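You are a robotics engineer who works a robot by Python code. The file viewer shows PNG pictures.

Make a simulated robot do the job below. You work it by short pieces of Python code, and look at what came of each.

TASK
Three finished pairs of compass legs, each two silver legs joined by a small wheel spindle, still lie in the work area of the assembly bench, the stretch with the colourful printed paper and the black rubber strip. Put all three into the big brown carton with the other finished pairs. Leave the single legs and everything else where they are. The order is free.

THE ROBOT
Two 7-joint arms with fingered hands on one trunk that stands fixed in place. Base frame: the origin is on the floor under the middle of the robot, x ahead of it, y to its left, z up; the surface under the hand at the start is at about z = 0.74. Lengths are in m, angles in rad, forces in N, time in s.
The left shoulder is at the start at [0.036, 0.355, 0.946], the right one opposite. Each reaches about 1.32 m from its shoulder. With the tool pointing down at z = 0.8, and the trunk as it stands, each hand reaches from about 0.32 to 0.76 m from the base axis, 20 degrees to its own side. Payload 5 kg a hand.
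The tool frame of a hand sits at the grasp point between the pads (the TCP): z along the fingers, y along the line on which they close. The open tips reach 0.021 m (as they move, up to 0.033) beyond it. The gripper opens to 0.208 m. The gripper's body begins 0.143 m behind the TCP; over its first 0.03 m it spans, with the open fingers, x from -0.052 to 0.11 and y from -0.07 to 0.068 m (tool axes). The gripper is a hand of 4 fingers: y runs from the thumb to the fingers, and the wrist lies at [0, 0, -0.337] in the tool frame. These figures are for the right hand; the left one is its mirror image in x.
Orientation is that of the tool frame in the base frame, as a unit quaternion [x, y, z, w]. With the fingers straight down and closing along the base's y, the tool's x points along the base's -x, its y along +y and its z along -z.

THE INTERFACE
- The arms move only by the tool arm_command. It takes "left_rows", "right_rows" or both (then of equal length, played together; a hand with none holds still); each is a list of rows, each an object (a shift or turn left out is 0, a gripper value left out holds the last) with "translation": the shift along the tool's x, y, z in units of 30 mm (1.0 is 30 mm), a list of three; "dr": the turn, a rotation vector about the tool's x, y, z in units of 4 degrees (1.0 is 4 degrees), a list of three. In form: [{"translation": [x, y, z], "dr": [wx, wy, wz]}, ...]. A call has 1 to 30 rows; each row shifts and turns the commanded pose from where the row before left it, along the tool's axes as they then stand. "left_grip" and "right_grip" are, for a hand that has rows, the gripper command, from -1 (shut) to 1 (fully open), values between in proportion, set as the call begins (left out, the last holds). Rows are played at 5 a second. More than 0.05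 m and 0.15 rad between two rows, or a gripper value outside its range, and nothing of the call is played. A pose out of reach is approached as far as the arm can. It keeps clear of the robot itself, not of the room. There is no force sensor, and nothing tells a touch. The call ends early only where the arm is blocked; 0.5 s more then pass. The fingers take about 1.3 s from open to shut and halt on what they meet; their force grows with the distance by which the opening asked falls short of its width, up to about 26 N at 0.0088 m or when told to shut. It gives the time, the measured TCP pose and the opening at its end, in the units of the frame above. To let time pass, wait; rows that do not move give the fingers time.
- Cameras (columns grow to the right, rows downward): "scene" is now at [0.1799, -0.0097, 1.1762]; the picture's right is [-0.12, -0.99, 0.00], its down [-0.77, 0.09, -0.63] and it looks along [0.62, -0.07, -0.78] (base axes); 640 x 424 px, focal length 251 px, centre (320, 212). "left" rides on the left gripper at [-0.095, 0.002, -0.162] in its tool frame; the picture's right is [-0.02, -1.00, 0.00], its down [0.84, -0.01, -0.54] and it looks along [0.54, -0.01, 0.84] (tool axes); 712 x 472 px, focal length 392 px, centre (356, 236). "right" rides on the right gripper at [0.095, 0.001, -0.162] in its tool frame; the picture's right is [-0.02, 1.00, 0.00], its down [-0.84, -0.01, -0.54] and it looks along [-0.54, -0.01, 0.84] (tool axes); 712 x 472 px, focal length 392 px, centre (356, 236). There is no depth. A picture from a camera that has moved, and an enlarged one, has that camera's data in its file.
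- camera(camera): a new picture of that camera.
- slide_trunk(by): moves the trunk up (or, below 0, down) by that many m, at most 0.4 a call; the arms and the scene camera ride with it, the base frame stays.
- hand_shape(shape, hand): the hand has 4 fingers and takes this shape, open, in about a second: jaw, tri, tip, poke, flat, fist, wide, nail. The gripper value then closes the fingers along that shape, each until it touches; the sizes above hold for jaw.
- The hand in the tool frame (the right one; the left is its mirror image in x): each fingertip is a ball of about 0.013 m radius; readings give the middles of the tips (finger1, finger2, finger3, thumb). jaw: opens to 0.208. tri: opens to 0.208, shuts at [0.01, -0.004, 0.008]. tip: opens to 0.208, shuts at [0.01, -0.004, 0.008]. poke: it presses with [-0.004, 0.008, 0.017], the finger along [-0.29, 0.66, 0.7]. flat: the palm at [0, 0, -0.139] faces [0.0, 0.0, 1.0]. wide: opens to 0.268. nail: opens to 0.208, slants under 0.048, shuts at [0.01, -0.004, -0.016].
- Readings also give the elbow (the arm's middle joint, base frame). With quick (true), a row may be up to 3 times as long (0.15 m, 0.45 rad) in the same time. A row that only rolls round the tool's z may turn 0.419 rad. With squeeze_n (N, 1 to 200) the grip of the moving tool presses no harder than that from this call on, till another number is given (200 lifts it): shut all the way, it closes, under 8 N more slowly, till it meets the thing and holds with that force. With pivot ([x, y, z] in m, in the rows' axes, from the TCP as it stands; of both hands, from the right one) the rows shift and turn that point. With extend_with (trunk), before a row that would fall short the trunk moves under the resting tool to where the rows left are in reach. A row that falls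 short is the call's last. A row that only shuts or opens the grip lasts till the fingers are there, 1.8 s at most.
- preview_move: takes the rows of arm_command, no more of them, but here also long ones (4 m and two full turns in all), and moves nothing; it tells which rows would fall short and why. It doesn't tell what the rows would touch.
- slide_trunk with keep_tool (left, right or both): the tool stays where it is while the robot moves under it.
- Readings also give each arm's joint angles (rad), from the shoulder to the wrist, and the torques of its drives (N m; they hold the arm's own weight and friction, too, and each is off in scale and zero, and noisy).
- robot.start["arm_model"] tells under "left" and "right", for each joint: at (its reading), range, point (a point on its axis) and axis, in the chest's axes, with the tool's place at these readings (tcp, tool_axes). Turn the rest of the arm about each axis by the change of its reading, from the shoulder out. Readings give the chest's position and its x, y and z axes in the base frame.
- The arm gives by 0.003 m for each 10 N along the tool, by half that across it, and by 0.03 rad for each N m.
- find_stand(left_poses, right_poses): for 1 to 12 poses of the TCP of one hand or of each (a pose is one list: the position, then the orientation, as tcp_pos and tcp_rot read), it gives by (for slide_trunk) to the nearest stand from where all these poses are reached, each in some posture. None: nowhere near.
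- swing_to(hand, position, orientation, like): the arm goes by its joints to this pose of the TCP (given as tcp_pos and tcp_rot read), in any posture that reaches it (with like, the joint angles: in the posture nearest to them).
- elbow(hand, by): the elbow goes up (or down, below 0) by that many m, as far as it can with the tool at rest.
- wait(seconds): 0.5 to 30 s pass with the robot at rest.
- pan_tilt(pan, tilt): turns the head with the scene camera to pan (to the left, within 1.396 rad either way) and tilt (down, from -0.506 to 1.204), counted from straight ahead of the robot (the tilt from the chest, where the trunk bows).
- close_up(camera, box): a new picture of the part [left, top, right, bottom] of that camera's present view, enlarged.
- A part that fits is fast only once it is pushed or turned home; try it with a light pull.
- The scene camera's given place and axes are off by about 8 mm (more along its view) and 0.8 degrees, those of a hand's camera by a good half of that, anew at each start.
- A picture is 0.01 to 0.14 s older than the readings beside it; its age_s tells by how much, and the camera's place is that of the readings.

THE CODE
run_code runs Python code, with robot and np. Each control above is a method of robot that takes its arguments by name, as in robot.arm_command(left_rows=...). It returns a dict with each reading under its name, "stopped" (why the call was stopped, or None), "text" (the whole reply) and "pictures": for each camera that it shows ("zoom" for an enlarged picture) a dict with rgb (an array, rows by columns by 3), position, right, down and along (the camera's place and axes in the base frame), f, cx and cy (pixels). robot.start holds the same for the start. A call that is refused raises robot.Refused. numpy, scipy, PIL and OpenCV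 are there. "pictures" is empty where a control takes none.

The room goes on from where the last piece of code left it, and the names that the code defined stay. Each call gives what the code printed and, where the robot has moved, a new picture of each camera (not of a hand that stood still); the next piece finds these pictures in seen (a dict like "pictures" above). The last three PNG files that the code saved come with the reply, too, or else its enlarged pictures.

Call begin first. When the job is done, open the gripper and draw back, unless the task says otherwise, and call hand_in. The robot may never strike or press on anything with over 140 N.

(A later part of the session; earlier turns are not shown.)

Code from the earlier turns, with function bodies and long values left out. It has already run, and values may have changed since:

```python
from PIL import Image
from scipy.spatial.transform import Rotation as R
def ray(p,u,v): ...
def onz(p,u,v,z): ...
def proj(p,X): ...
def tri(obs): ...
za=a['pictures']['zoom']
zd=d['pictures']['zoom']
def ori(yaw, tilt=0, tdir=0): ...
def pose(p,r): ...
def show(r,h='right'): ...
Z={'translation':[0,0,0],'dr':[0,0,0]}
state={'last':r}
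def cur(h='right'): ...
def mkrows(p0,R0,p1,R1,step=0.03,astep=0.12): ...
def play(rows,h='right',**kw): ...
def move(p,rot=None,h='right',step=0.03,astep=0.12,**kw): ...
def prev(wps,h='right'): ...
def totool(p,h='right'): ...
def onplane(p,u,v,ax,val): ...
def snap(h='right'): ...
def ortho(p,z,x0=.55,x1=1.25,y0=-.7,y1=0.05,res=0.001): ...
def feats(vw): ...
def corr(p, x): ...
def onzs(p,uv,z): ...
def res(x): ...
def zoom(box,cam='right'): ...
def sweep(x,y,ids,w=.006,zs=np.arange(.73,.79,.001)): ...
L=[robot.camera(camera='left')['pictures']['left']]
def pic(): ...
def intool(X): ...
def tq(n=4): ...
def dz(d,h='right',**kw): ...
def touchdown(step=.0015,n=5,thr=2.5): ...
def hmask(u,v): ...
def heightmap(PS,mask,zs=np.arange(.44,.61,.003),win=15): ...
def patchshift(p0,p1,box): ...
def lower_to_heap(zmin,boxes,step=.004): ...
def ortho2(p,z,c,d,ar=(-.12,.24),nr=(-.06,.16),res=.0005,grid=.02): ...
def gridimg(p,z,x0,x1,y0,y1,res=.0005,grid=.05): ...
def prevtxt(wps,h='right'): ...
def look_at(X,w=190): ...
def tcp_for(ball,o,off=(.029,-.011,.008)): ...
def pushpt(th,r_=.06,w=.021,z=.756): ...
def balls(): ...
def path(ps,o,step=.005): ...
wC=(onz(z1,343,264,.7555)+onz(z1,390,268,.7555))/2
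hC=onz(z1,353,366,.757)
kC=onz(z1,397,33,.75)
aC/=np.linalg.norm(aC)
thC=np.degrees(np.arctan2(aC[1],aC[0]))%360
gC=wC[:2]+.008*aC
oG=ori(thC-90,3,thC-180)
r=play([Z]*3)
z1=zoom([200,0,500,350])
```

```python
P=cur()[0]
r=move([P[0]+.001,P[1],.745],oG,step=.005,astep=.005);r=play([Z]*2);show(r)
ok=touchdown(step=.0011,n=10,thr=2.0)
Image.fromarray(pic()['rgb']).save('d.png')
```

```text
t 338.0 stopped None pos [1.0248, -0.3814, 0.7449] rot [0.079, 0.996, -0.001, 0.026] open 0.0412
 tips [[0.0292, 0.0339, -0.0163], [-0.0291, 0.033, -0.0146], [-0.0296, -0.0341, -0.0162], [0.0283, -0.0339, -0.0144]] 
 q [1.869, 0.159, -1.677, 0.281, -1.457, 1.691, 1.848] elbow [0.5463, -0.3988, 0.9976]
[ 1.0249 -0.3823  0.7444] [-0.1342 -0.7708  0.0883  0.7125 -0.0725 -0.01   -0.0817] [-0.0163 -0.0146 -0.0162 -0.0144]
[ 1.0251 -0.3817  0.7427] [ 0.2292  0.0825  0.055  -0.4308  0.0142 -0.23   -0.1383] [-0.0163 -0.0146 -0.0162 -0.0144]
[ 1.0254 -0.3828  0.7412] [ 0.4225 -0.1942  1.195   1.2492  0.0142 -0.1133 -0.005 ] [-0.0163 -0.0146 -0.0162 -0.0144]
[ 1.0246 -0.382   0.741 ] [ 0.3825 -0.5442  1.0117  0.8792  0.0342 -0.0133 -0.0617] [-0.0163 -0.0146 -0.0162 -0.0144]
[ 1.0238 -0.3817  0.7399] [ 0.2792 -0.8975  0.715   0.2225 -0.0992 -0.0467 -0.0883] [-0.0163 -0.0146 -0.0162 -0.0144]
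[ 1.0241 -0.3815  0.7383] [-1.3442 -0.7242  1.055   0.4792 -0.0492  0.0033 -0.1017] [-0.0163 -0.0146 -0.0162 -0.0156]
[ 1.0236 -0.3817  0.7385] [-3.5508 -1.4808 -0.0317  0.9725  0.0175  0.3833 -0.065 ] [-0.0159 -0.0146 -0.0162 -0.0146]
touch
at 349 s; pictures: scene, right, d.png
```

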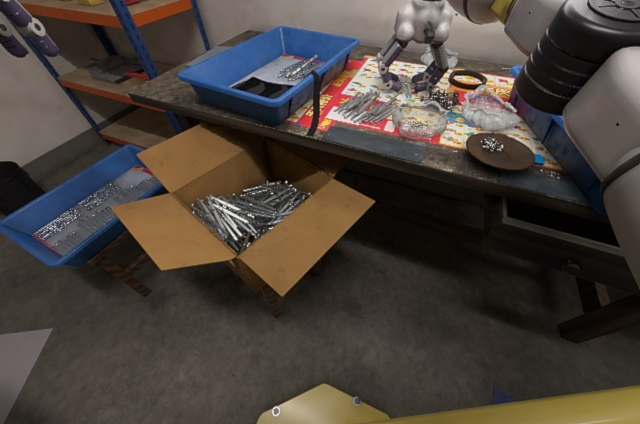

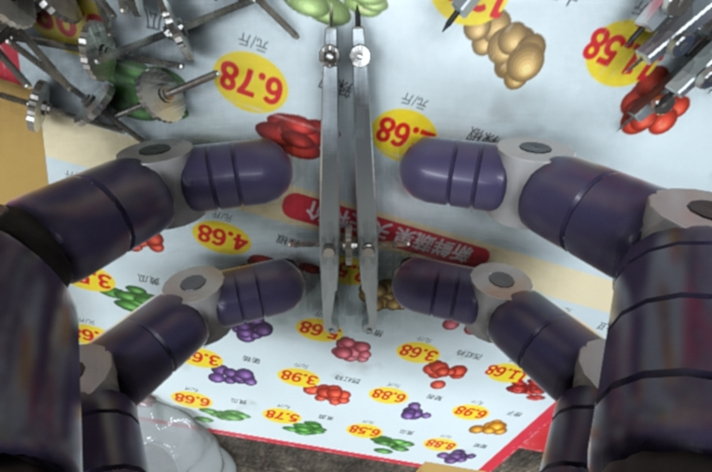

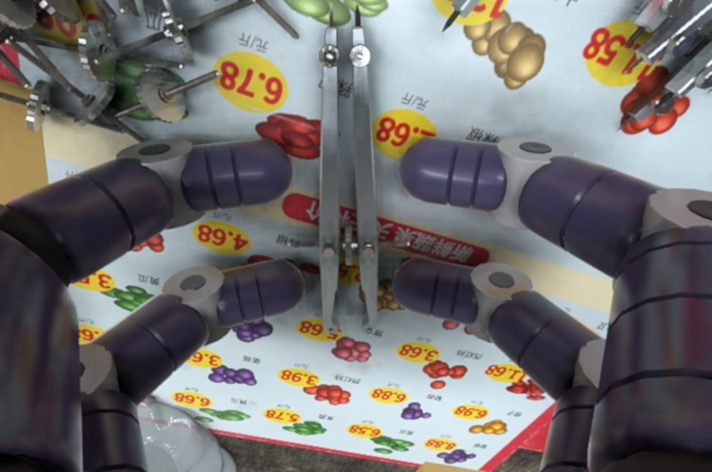

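```python
r=dz(.0005)
r=play([Z],right_grip=-1,squeeze_n=6);r=play([Z]*4);show(r)
z1=zoom([230,110,470,330])
```

```text
t 351.5 stopped None pos [1.0252, -0.3814, 0.7383] rot [0.078, 0.997, -0.001, 0.026] open 0.0216
 tips [[0.0291, 0.0192, -0.0168], [-0.0289, 0.0229, -0.016], [-0.0295, -0.025, -0.0165], [0.0284, -0.0233, -0.0179]] 
 q [1.866, 0.182, -1.676, 0.326, -1.456, 1.682, 1.871] elbow [0.5425, -0.4107, 0.9941]
at 352 s; pictures: scene, right, 704_zoom.png
```

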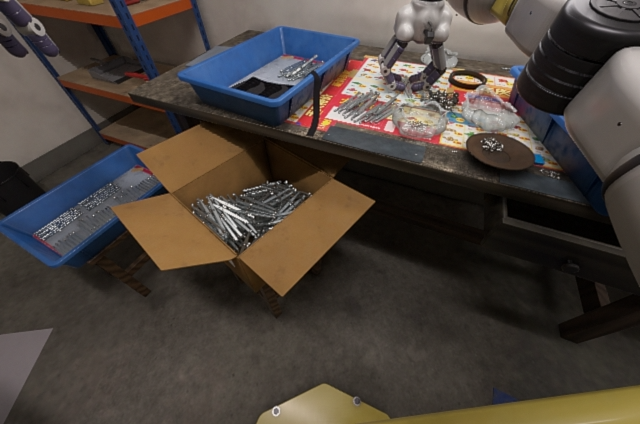

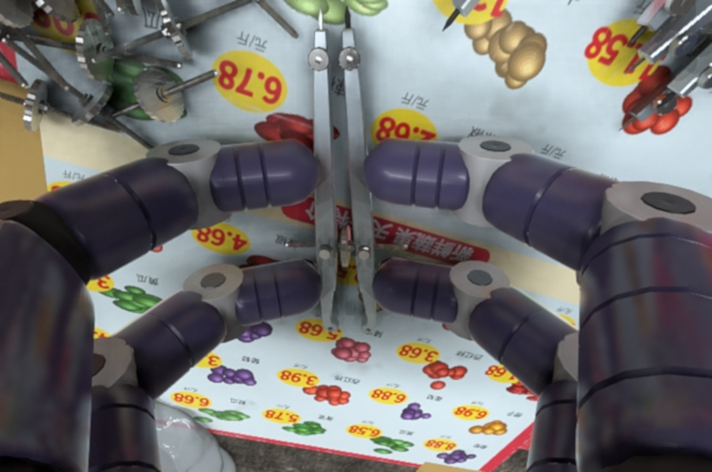

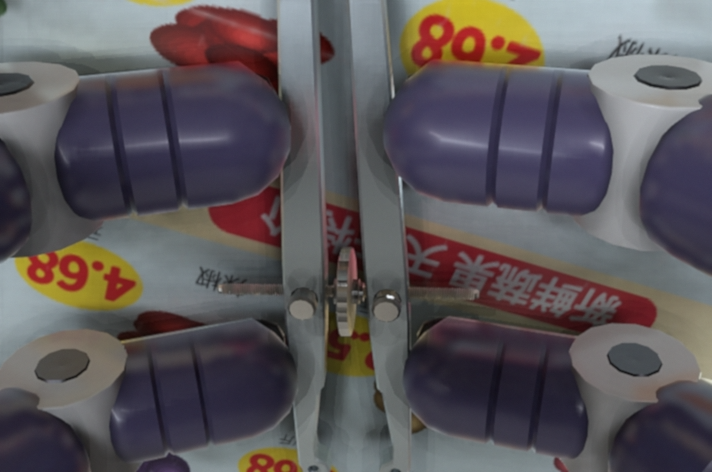

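```python
P=cur()[0]
r=move(P+[-.002,0,.012],oG,step=.002);r=play([Z]*2);show(r)
r=move(P+[-.004,0,.022],ori(thC-90,4.5,thC-180),step=.003,astep=.01)
z1=zoom([230,110,470,330])
r=robot.wait(seconds=5);state['last']=r;show(r)
z1=zoom([230,110,470,330])
```

```text
t 353.8 stopped None pos [1.0228, -0.382, 0.7482] rot [0.078, 0.997, -0.001, 0.026] open 0.0197
 tips [[0.0287, 0.0187, -0.0177], [-0.029, 0.0221, -0.0168], [-0.0296, -0.0233, -0.016], [0.0284, -0.0224, -0.0169]] 
 q [1.876, 0.176, -1.676, 0.319, -1.456, 1.695, 1.868] elbow [0.5415, -0.407, 0.9997]
t 360.3 stopped None pos [1.0206, -0.3807, 0.761] rot [0.073, 0.997, -0.004, 0.04] open 0.0198
 tips [[0.0287, 0.0187, -0.0177], [-0.0285, 0.0221, -0.0167], [-0.0284, -0.0227, -0.0163], [0.0284, -0.0224, -0.0169]] 
 q [1.897, 0.243, -1.674, 0.463, -1.459, 1.676, 1.936] elbow [0.5313, -0.439, 1.0064]
at 360 s; pictures: scene, right, 709_zoom.png, 711_zoom.png
```

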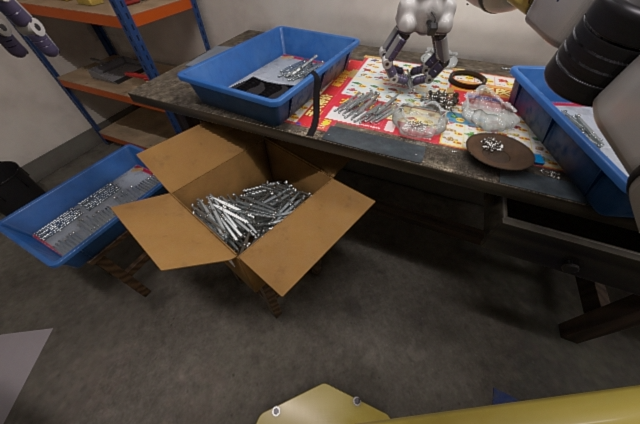

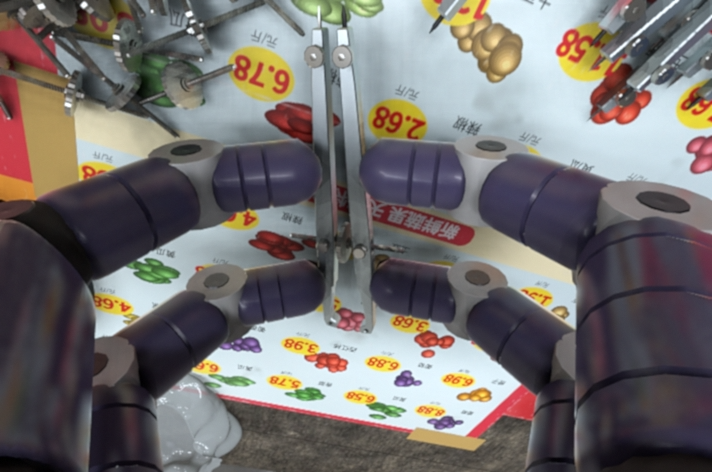

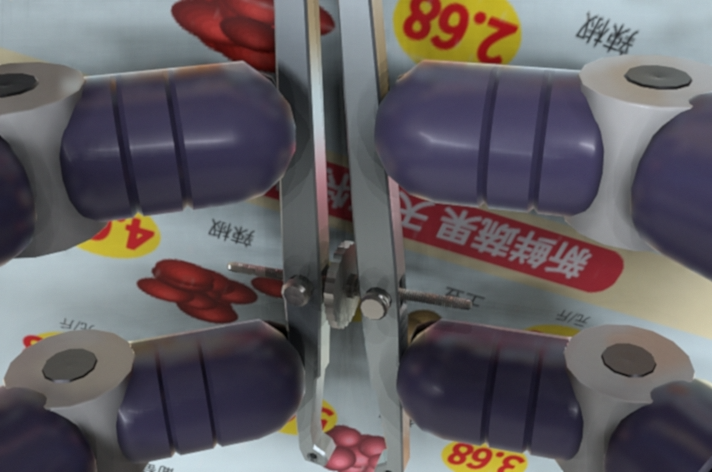

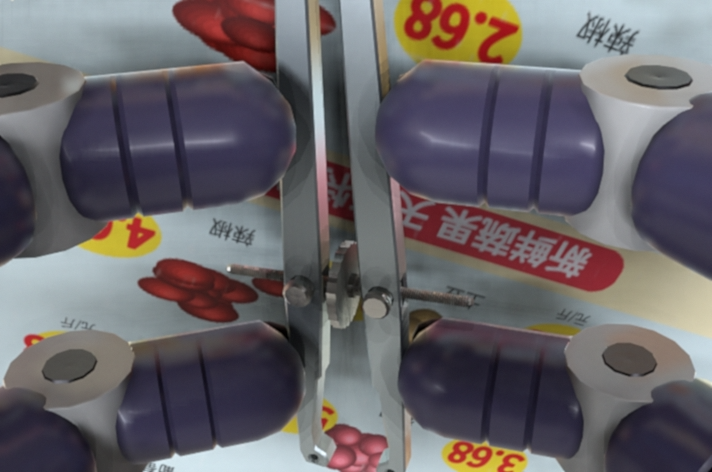

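```python
P0=cur()[0];o5=ori(thC-90,6,thC-180)
r=move(P0+[-.003,0,.008],o5,step=.004,astep=.01);P0=cur()[0]
for k in range(2):
    r=move(P0+[-.004,.008,.008],o5,step=.015);r=move(P0,o5,step=.015)
r=play([Z]*3);print(r['right_opening'])
if r['right_opening']>.017:
    r=move([1.005,-.38,.815],ori(thC-90,7,thC-180),step=.008,astep=.02)
    r=move([.90,-.34,.825],ori(100,2,0),step=.012,astep=.05);print(r['right_opening'])
    r=move([.72,-.22,.815],ori(150),step=.012,astep=.05);r=play([Z]*2)
show(r)
z1=zoom([230,110,470,330])
```

```text
0.0195
0.0186
t 375.7 stopped None pos [0.7183, -0.2188, 0.8179] rot [-0.499, 0.867, 0.004, -0.001] open 0.0186
 tips [[0.0296, 0.0173, -0.0173], [-0.0287, 0.0221, -0.0173], [-0.0284, -0.0231, -0.0163], [0.0284, -0.0221, -0.0157]] 
 q [1.977, 0.578, -1.506, 1.606, -1.288, 1.792, 1.593] elbow [0.4698, -0.6031, 1.0411]
at 376 s; pictures: scene, right, 723_zoom.png
```

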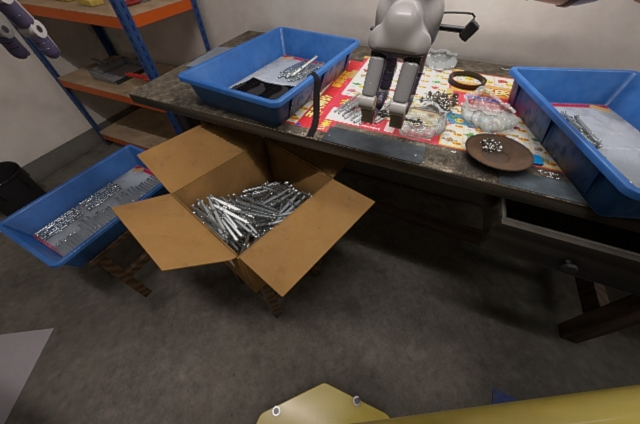

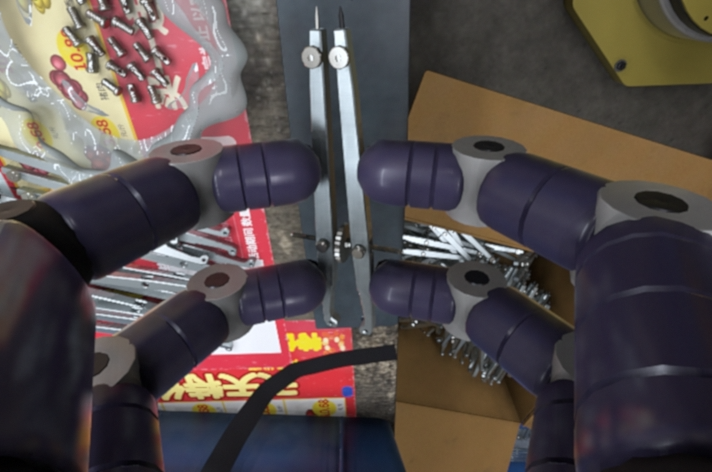

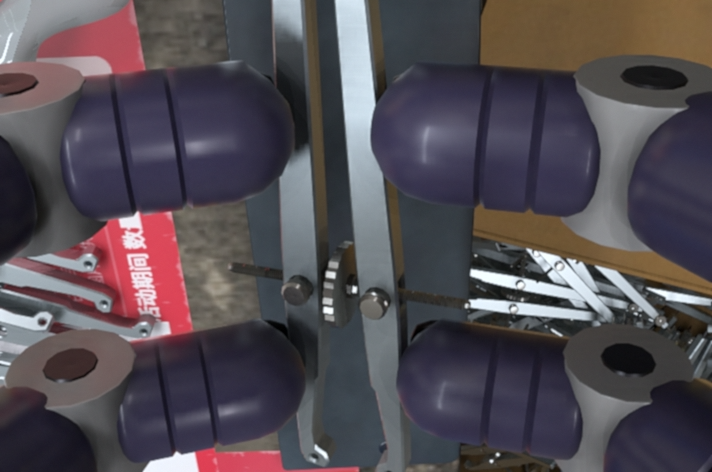

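```python
r=robot.slide_trunk(by=0.05,keep_tool='both');state['last']=r;print(r['stopped'],r['chest position'],r['right_opening'])
o=ori(150)
for P in [[.675,-.09,.795],[.65,-.01,.77],[.655,.05,.74],[.67,.11,.70],[.69,.14,.65],[.70,.15,.615],[.72,.16,.59]]:
    r=move(P,o,step=.014);print(cur()[0],r['right_opening'],r['stopped'],r['right_elbow'])
    if r['right_opening']<.013: break
r=play([Z]*2)
a=robot.close_up(camera='scene',box=[170,130,340,270])
b=robot.close_up(camera='left',box=[270,170,600,470])
```

```text
None [0.0157, -0.0001, 0.9471] 0.0186
[ 0.6739 -0.0897  0.7945] 0.0189 None [0.5028, -0.5215, 1.0813]
[ 0.6518 -0.0099  0.7705] 0.0194 None [0.5173, -0.4637, 1.0721]
[0.6543 0.048  0.7393] 0.0192 None [0.5308, -0.4127, 1.0586]
[0.6687 0.1114 0.6991] 0.0192 None [0.5415, -0.344, 1.0366]
[0.6892 0.1377 0.6502] 0.0192 None [0.5397, -0.3103, 1.0088]
[0.6997 0.1513 0.6163] 0.0192 None [0.5417, -0.2921, 0.9846]
[0.7212 0.1595 0.5902] 0.0192 None [0.5385, -0.2749, 0.9707]
at 389 s; pictures: scene, right, 734_zoom.png, 735_zoom.png
```

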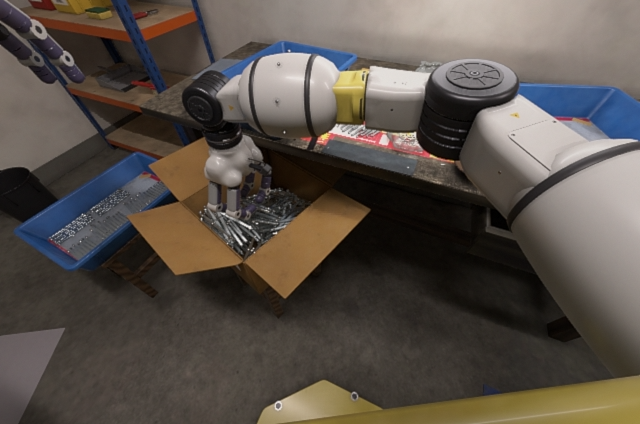

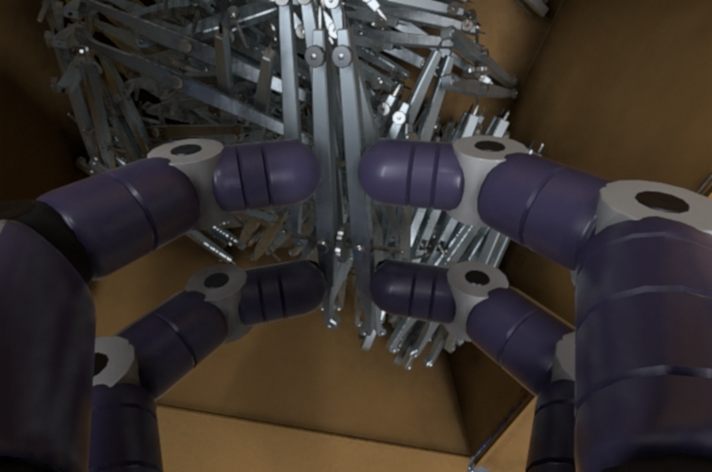

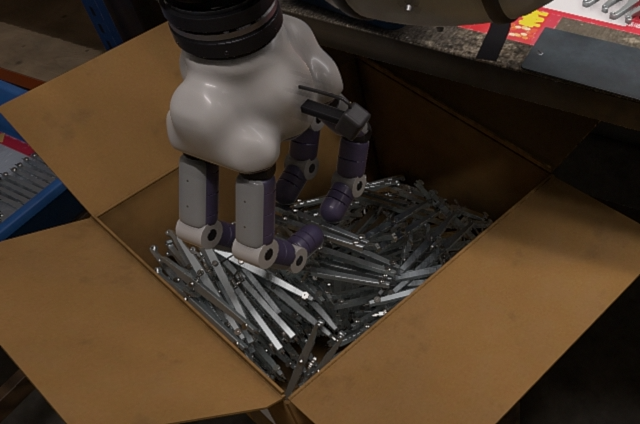

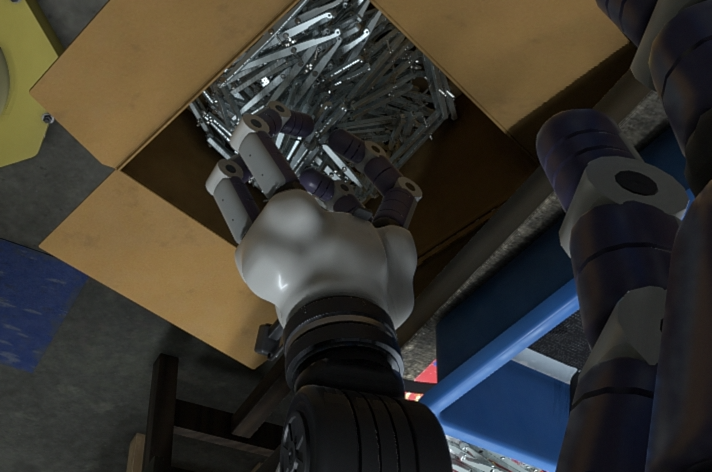

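```python
r=move([.72,.16,.572],o,step=.006)
lower_to_heap(.538,[(303,45,352,69)],step=.003)
a=robot.close_up(camera='scene',box=[190,170,320,265])
```

```text
[0.7201 0.1617 0.5673] [-0.5625 -0.6475 -0.04    0.1475] 0.0 0.0194 [(np.int64(0), np.int64(0), 0.99)]
[0.7202 0.1623 0.5651] [ 0.9563  0.2918 -0.188   0.0332] 0.0 0.0194 [(np.int64(0), np.int64(0), 0.98)]
[0.7205 0.1608 0.5625] [-0.9006  0.7092  0.0884 -0.0117] 0.0 0.0191 [(np.int64(0), np.int64(0), 0.94)]
[0.7211 0.1602 0.5603] [-0.0754 -0.2185 -0.2631 -0.1082] 0.0 0.0191 [(np.int64(0), np.int64(0), 0.93)]
[0.7211 0.1607 0.558 ] [ 0.7522 -0.383   0.0708 -0.0657] 0.0 0.0195 [(np.int64(0), np.int64(0), 0.93)]
[0.72   0.1601 0.5544] [-0.2485 -0.0681  0.0646  0.114 ] 0.0 0.0195 [(np.int64(-1), np.int64(0), 0.75)]
[0.7212 0.1618 0.551 ] [-1.2839 -0.0427  0.2652  0.0798] 0.0 0.0196 [(np.int64(-1), np.int64(0), 0.84)]
[0.721  0.1622 0.5494] [-2.0087 -0.6049  0.0606 -0.0292] 0.0011 0.0192 [(np.int64(-2), np.int64(1), 0.89)]
touch
at 401 s; pictures: scene, right, 775_zoom.png
```

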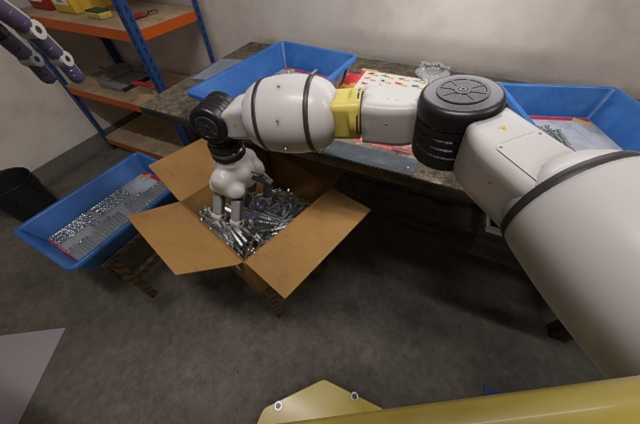

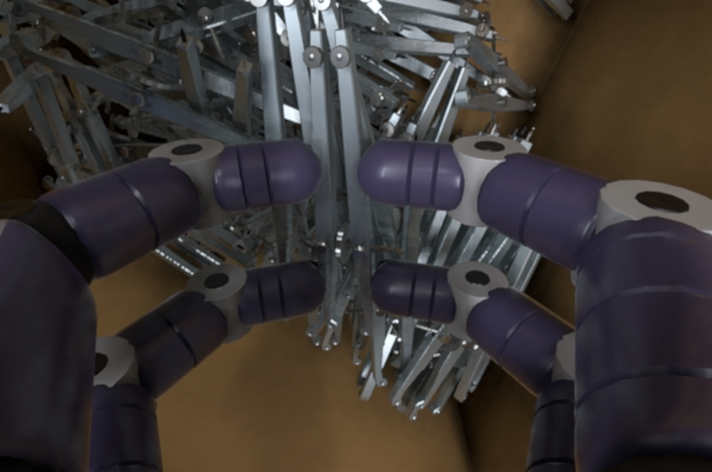

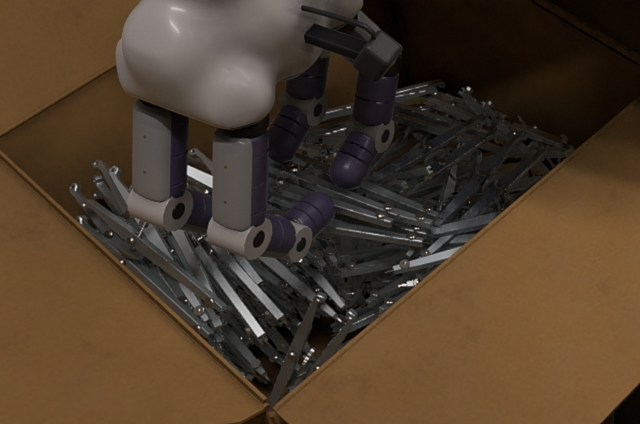

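```python
r=dz(.002)
r=play([Z]*2,right_grip=-0.72);r=play([Z]*3,right_grip=-0.57);show(r)
Image.fromarray(pic()['rgb']).save('rel.png')
r=move([.72,.16,.59],o,step=.007)
r=move([.70,.145,.62],o,step=.012);r=play([Z]*2);show(r)
Image.fromarray(zoom([200,0,500,330])['rgb']).save('z.png')
```

```text
t 403.7 stopped None pos [0.7204, 0.1609, 0.5496] rot [-0.498, 0.867, -0.003, 0.001] open 0.0466
 tips [[0.0292, 0.0345, -0.0159], [-0.0283, 0.0349, -0.0157], [-0.029, -0.0348, -0.0155], [0.0293, -0.0353, -0.0163]] 
 q [1.639, -0.096, -1.724, 1.164, -1.506, 1.433, 1.782] elbow [0.5389, -0.2679, 0.9492]
t 406.9 stopped None pos [0.6995, 0.1451, 0.6202] rot [-0.502, 0.865, 0.004, 0.001] open 0.0466
 tips [[0.0292, 0.0345, -0.0159], [-0.0283, 0.0349, -0.0157], [-0.029, -0.0348, -0.0155], [0.0293, -0.0353, -0.0163]] 
 q [1.712, -0.035, -1.67, 1.278, -1.457, 1.489, 1.824] elbow [0.5415, -0.3018, 0.9908]
at 407 s; pictures: scene, right, rel.png, z.png
```

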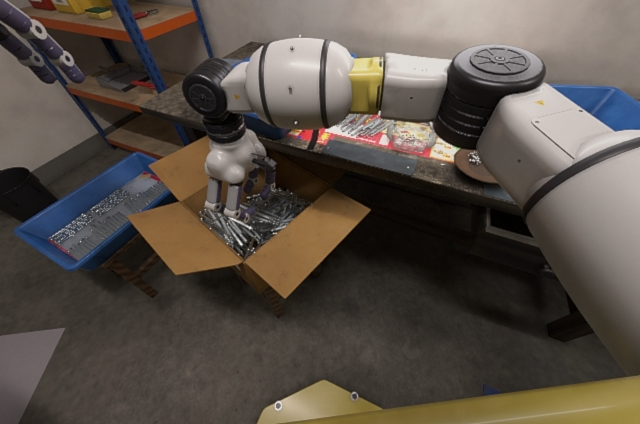

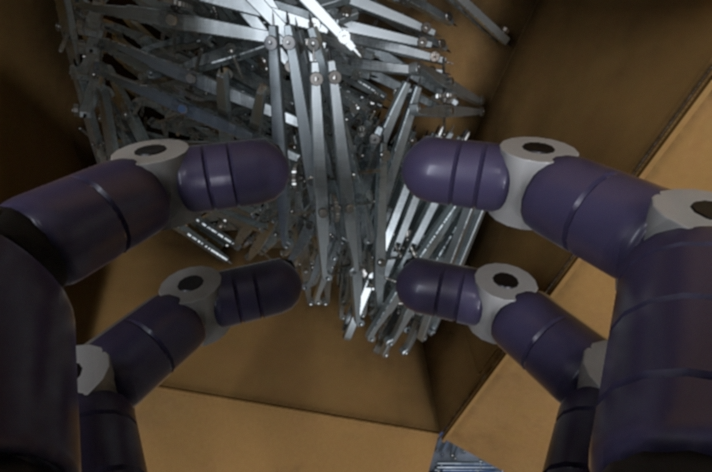

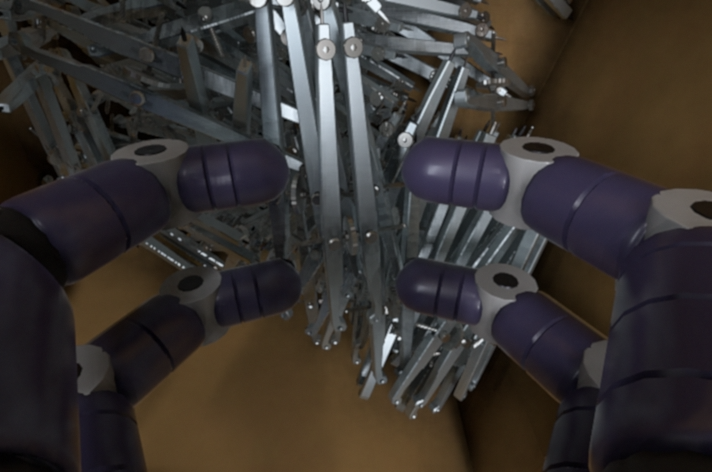

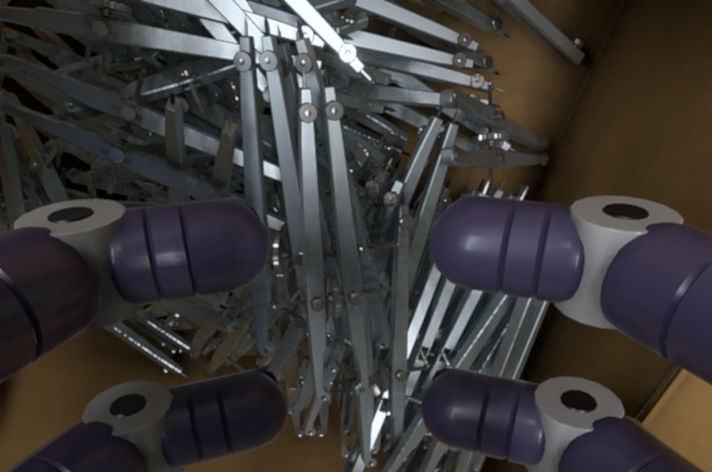

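```python
for P in [[.67,.11,.70],[.645,-.01,.78],[.64,-.12,.84],[.72,-.28,.90]]:
    r=move(P,o,step=.025)
r=robot.hand_shape(shape='jaw',hand='right');state['last']=r
r=play([Z],right_grip=1,squeeze_n=200)
r=move([.76,-.30,.90],ori(105));r=play([Z]*2)
zl=zoom([300,150,600,350])
r=move(robot.start['right_tcp_pos'],R.from_quat(robot.start['right_tcp_rot']));r=play([Z]*3);show(r)
n=robot.close_up(camera='scene',box=[300,60,520,200])['pictures']['zoom']
Image.fromarray(np.hstack([za['rgb'],n['rgb']])).save('cmp.png')
n2=robot.close_up(camera='scene',box=[110,110,390,320])['pictures']['zoom']
Image.fromarray(np.hstack([zd['rgb'],n2['rgb']])).save('cmp2.png')
Image.fromarray(zl['rgb']).save('legs.png')
```

```text
t 419.9 stopped None pos [0.7951, -0.4883, 0.949] rot [0.109, 0.994, 0.0, -0.001] open 0.2082
 tips [[0.0285, 0.1171, 0.0081], [-0.029, 0.116, 0.0088], [-0.0286, -0.1165, 0.009], [0.0287, -0.1169, 0.0079]] 
 q [2.15, 0.74, -1.737, 1.23, -1.272, 1.873, 2.292] elbow [0.3883, -0.6725, 1.1318]
at 420 s; pictures: scene, right, cmp.png, cmp2.png, legs.png
```

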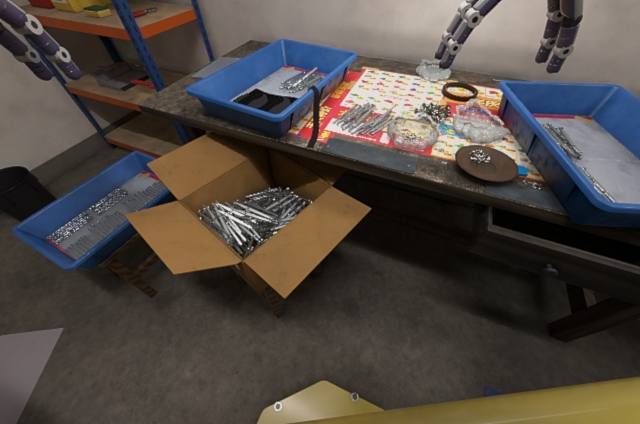

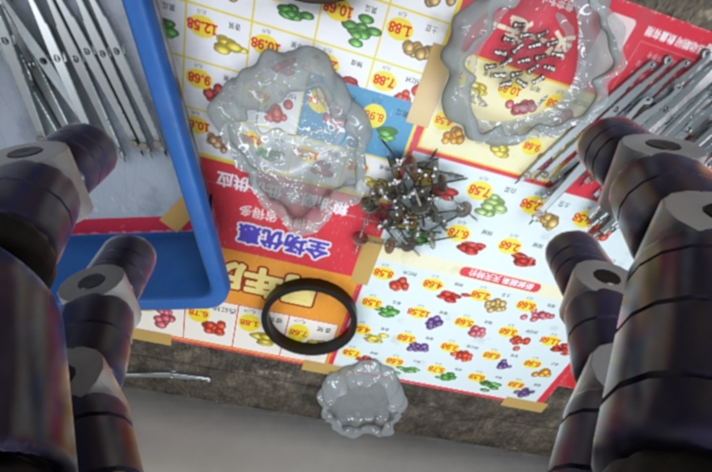

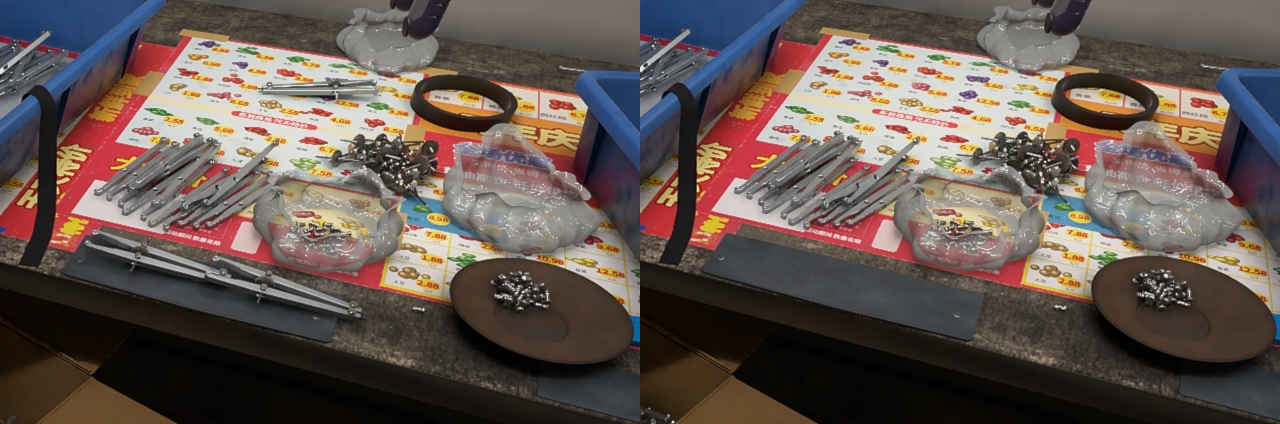

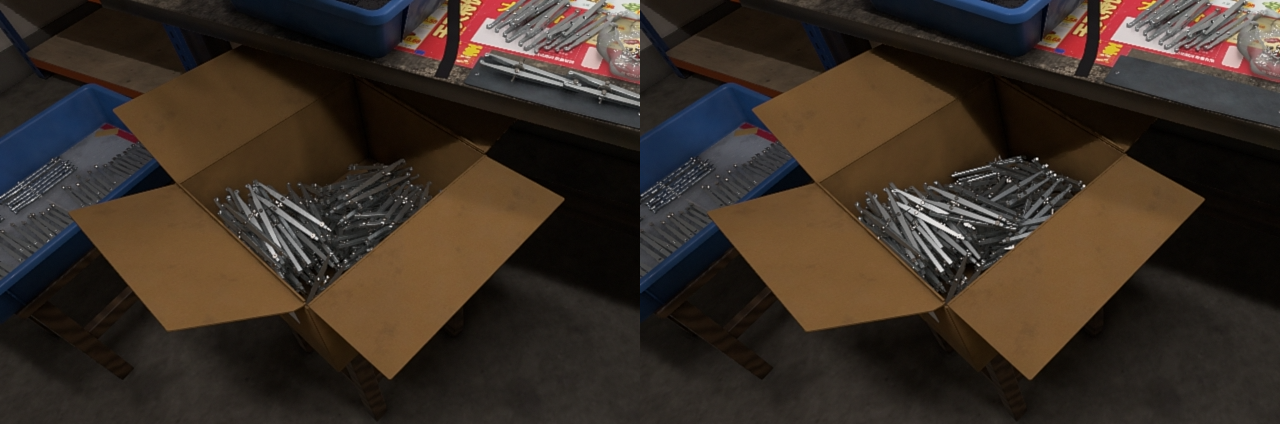

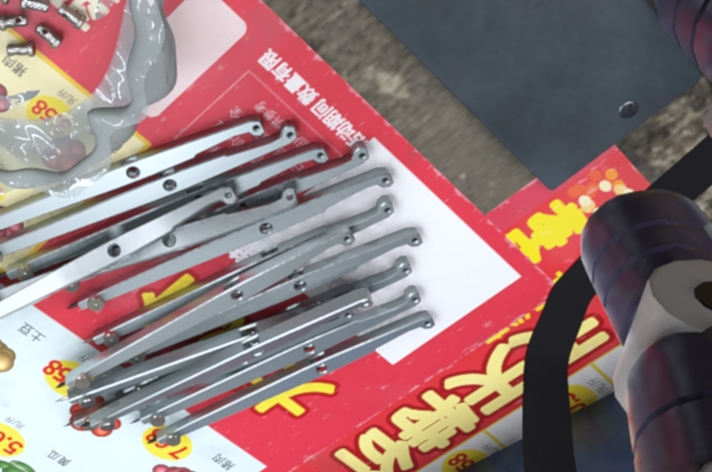

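```python
ln=robot.camera(camera='left')['pictures']['left']
A_=ortho(L[2],.54,.5,.95,-.12,.38,.0008)[0];B_=ortho(ln,.54,.5,.95,-.12,.38,.0008)[0]
g=lambda im:(255*(im/255.)**.7).astype('u1')
Image.fromarray(np.hstack([g(A_),g(B_)])).save('cmp3.png')
zz=robot.close_up(camera='left',box=[310,140,520,330])['pictures']['zoom'];Image.fromarray(g(zz['rgb'])).save('z.png')
```

```text
at 420 s; pictures: cmp3.png, z.png
```

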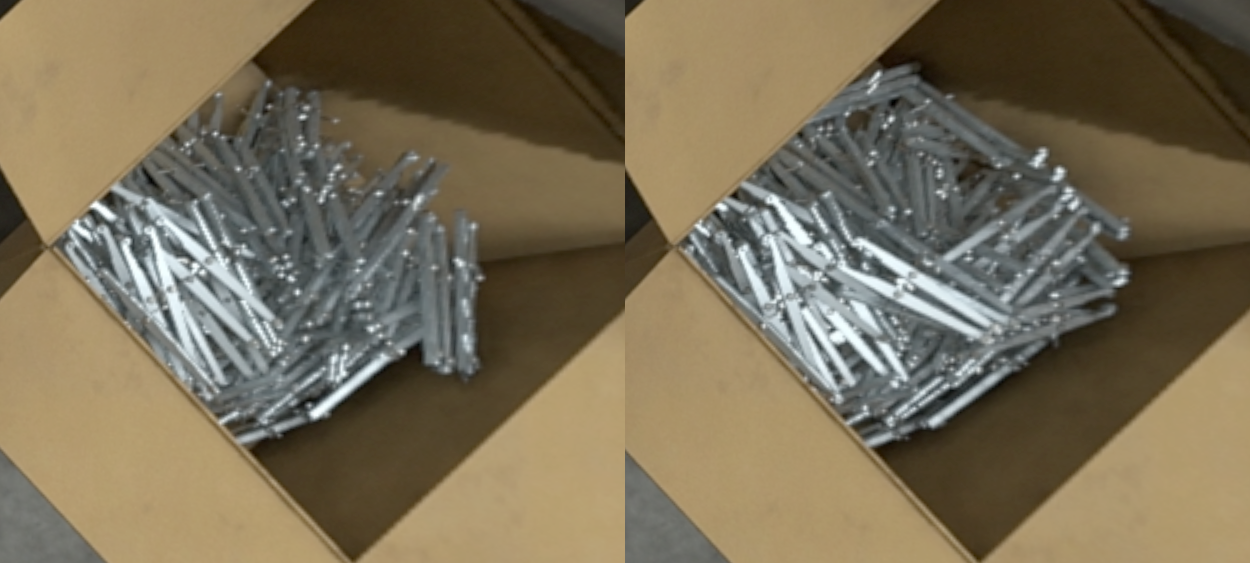

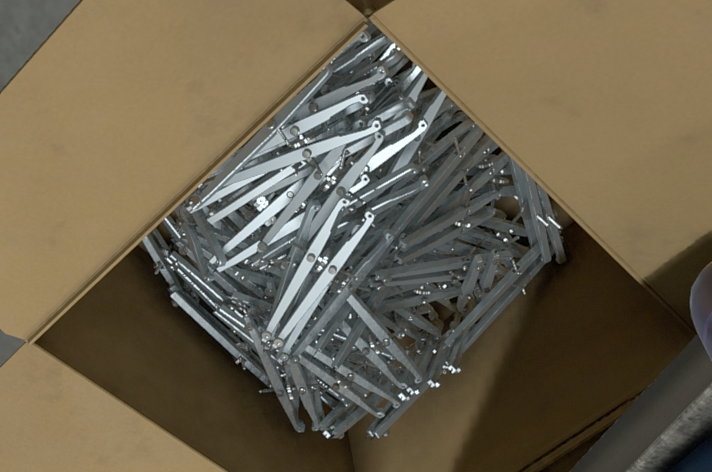

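Request:
hand_in()

```text
Handed in.
```

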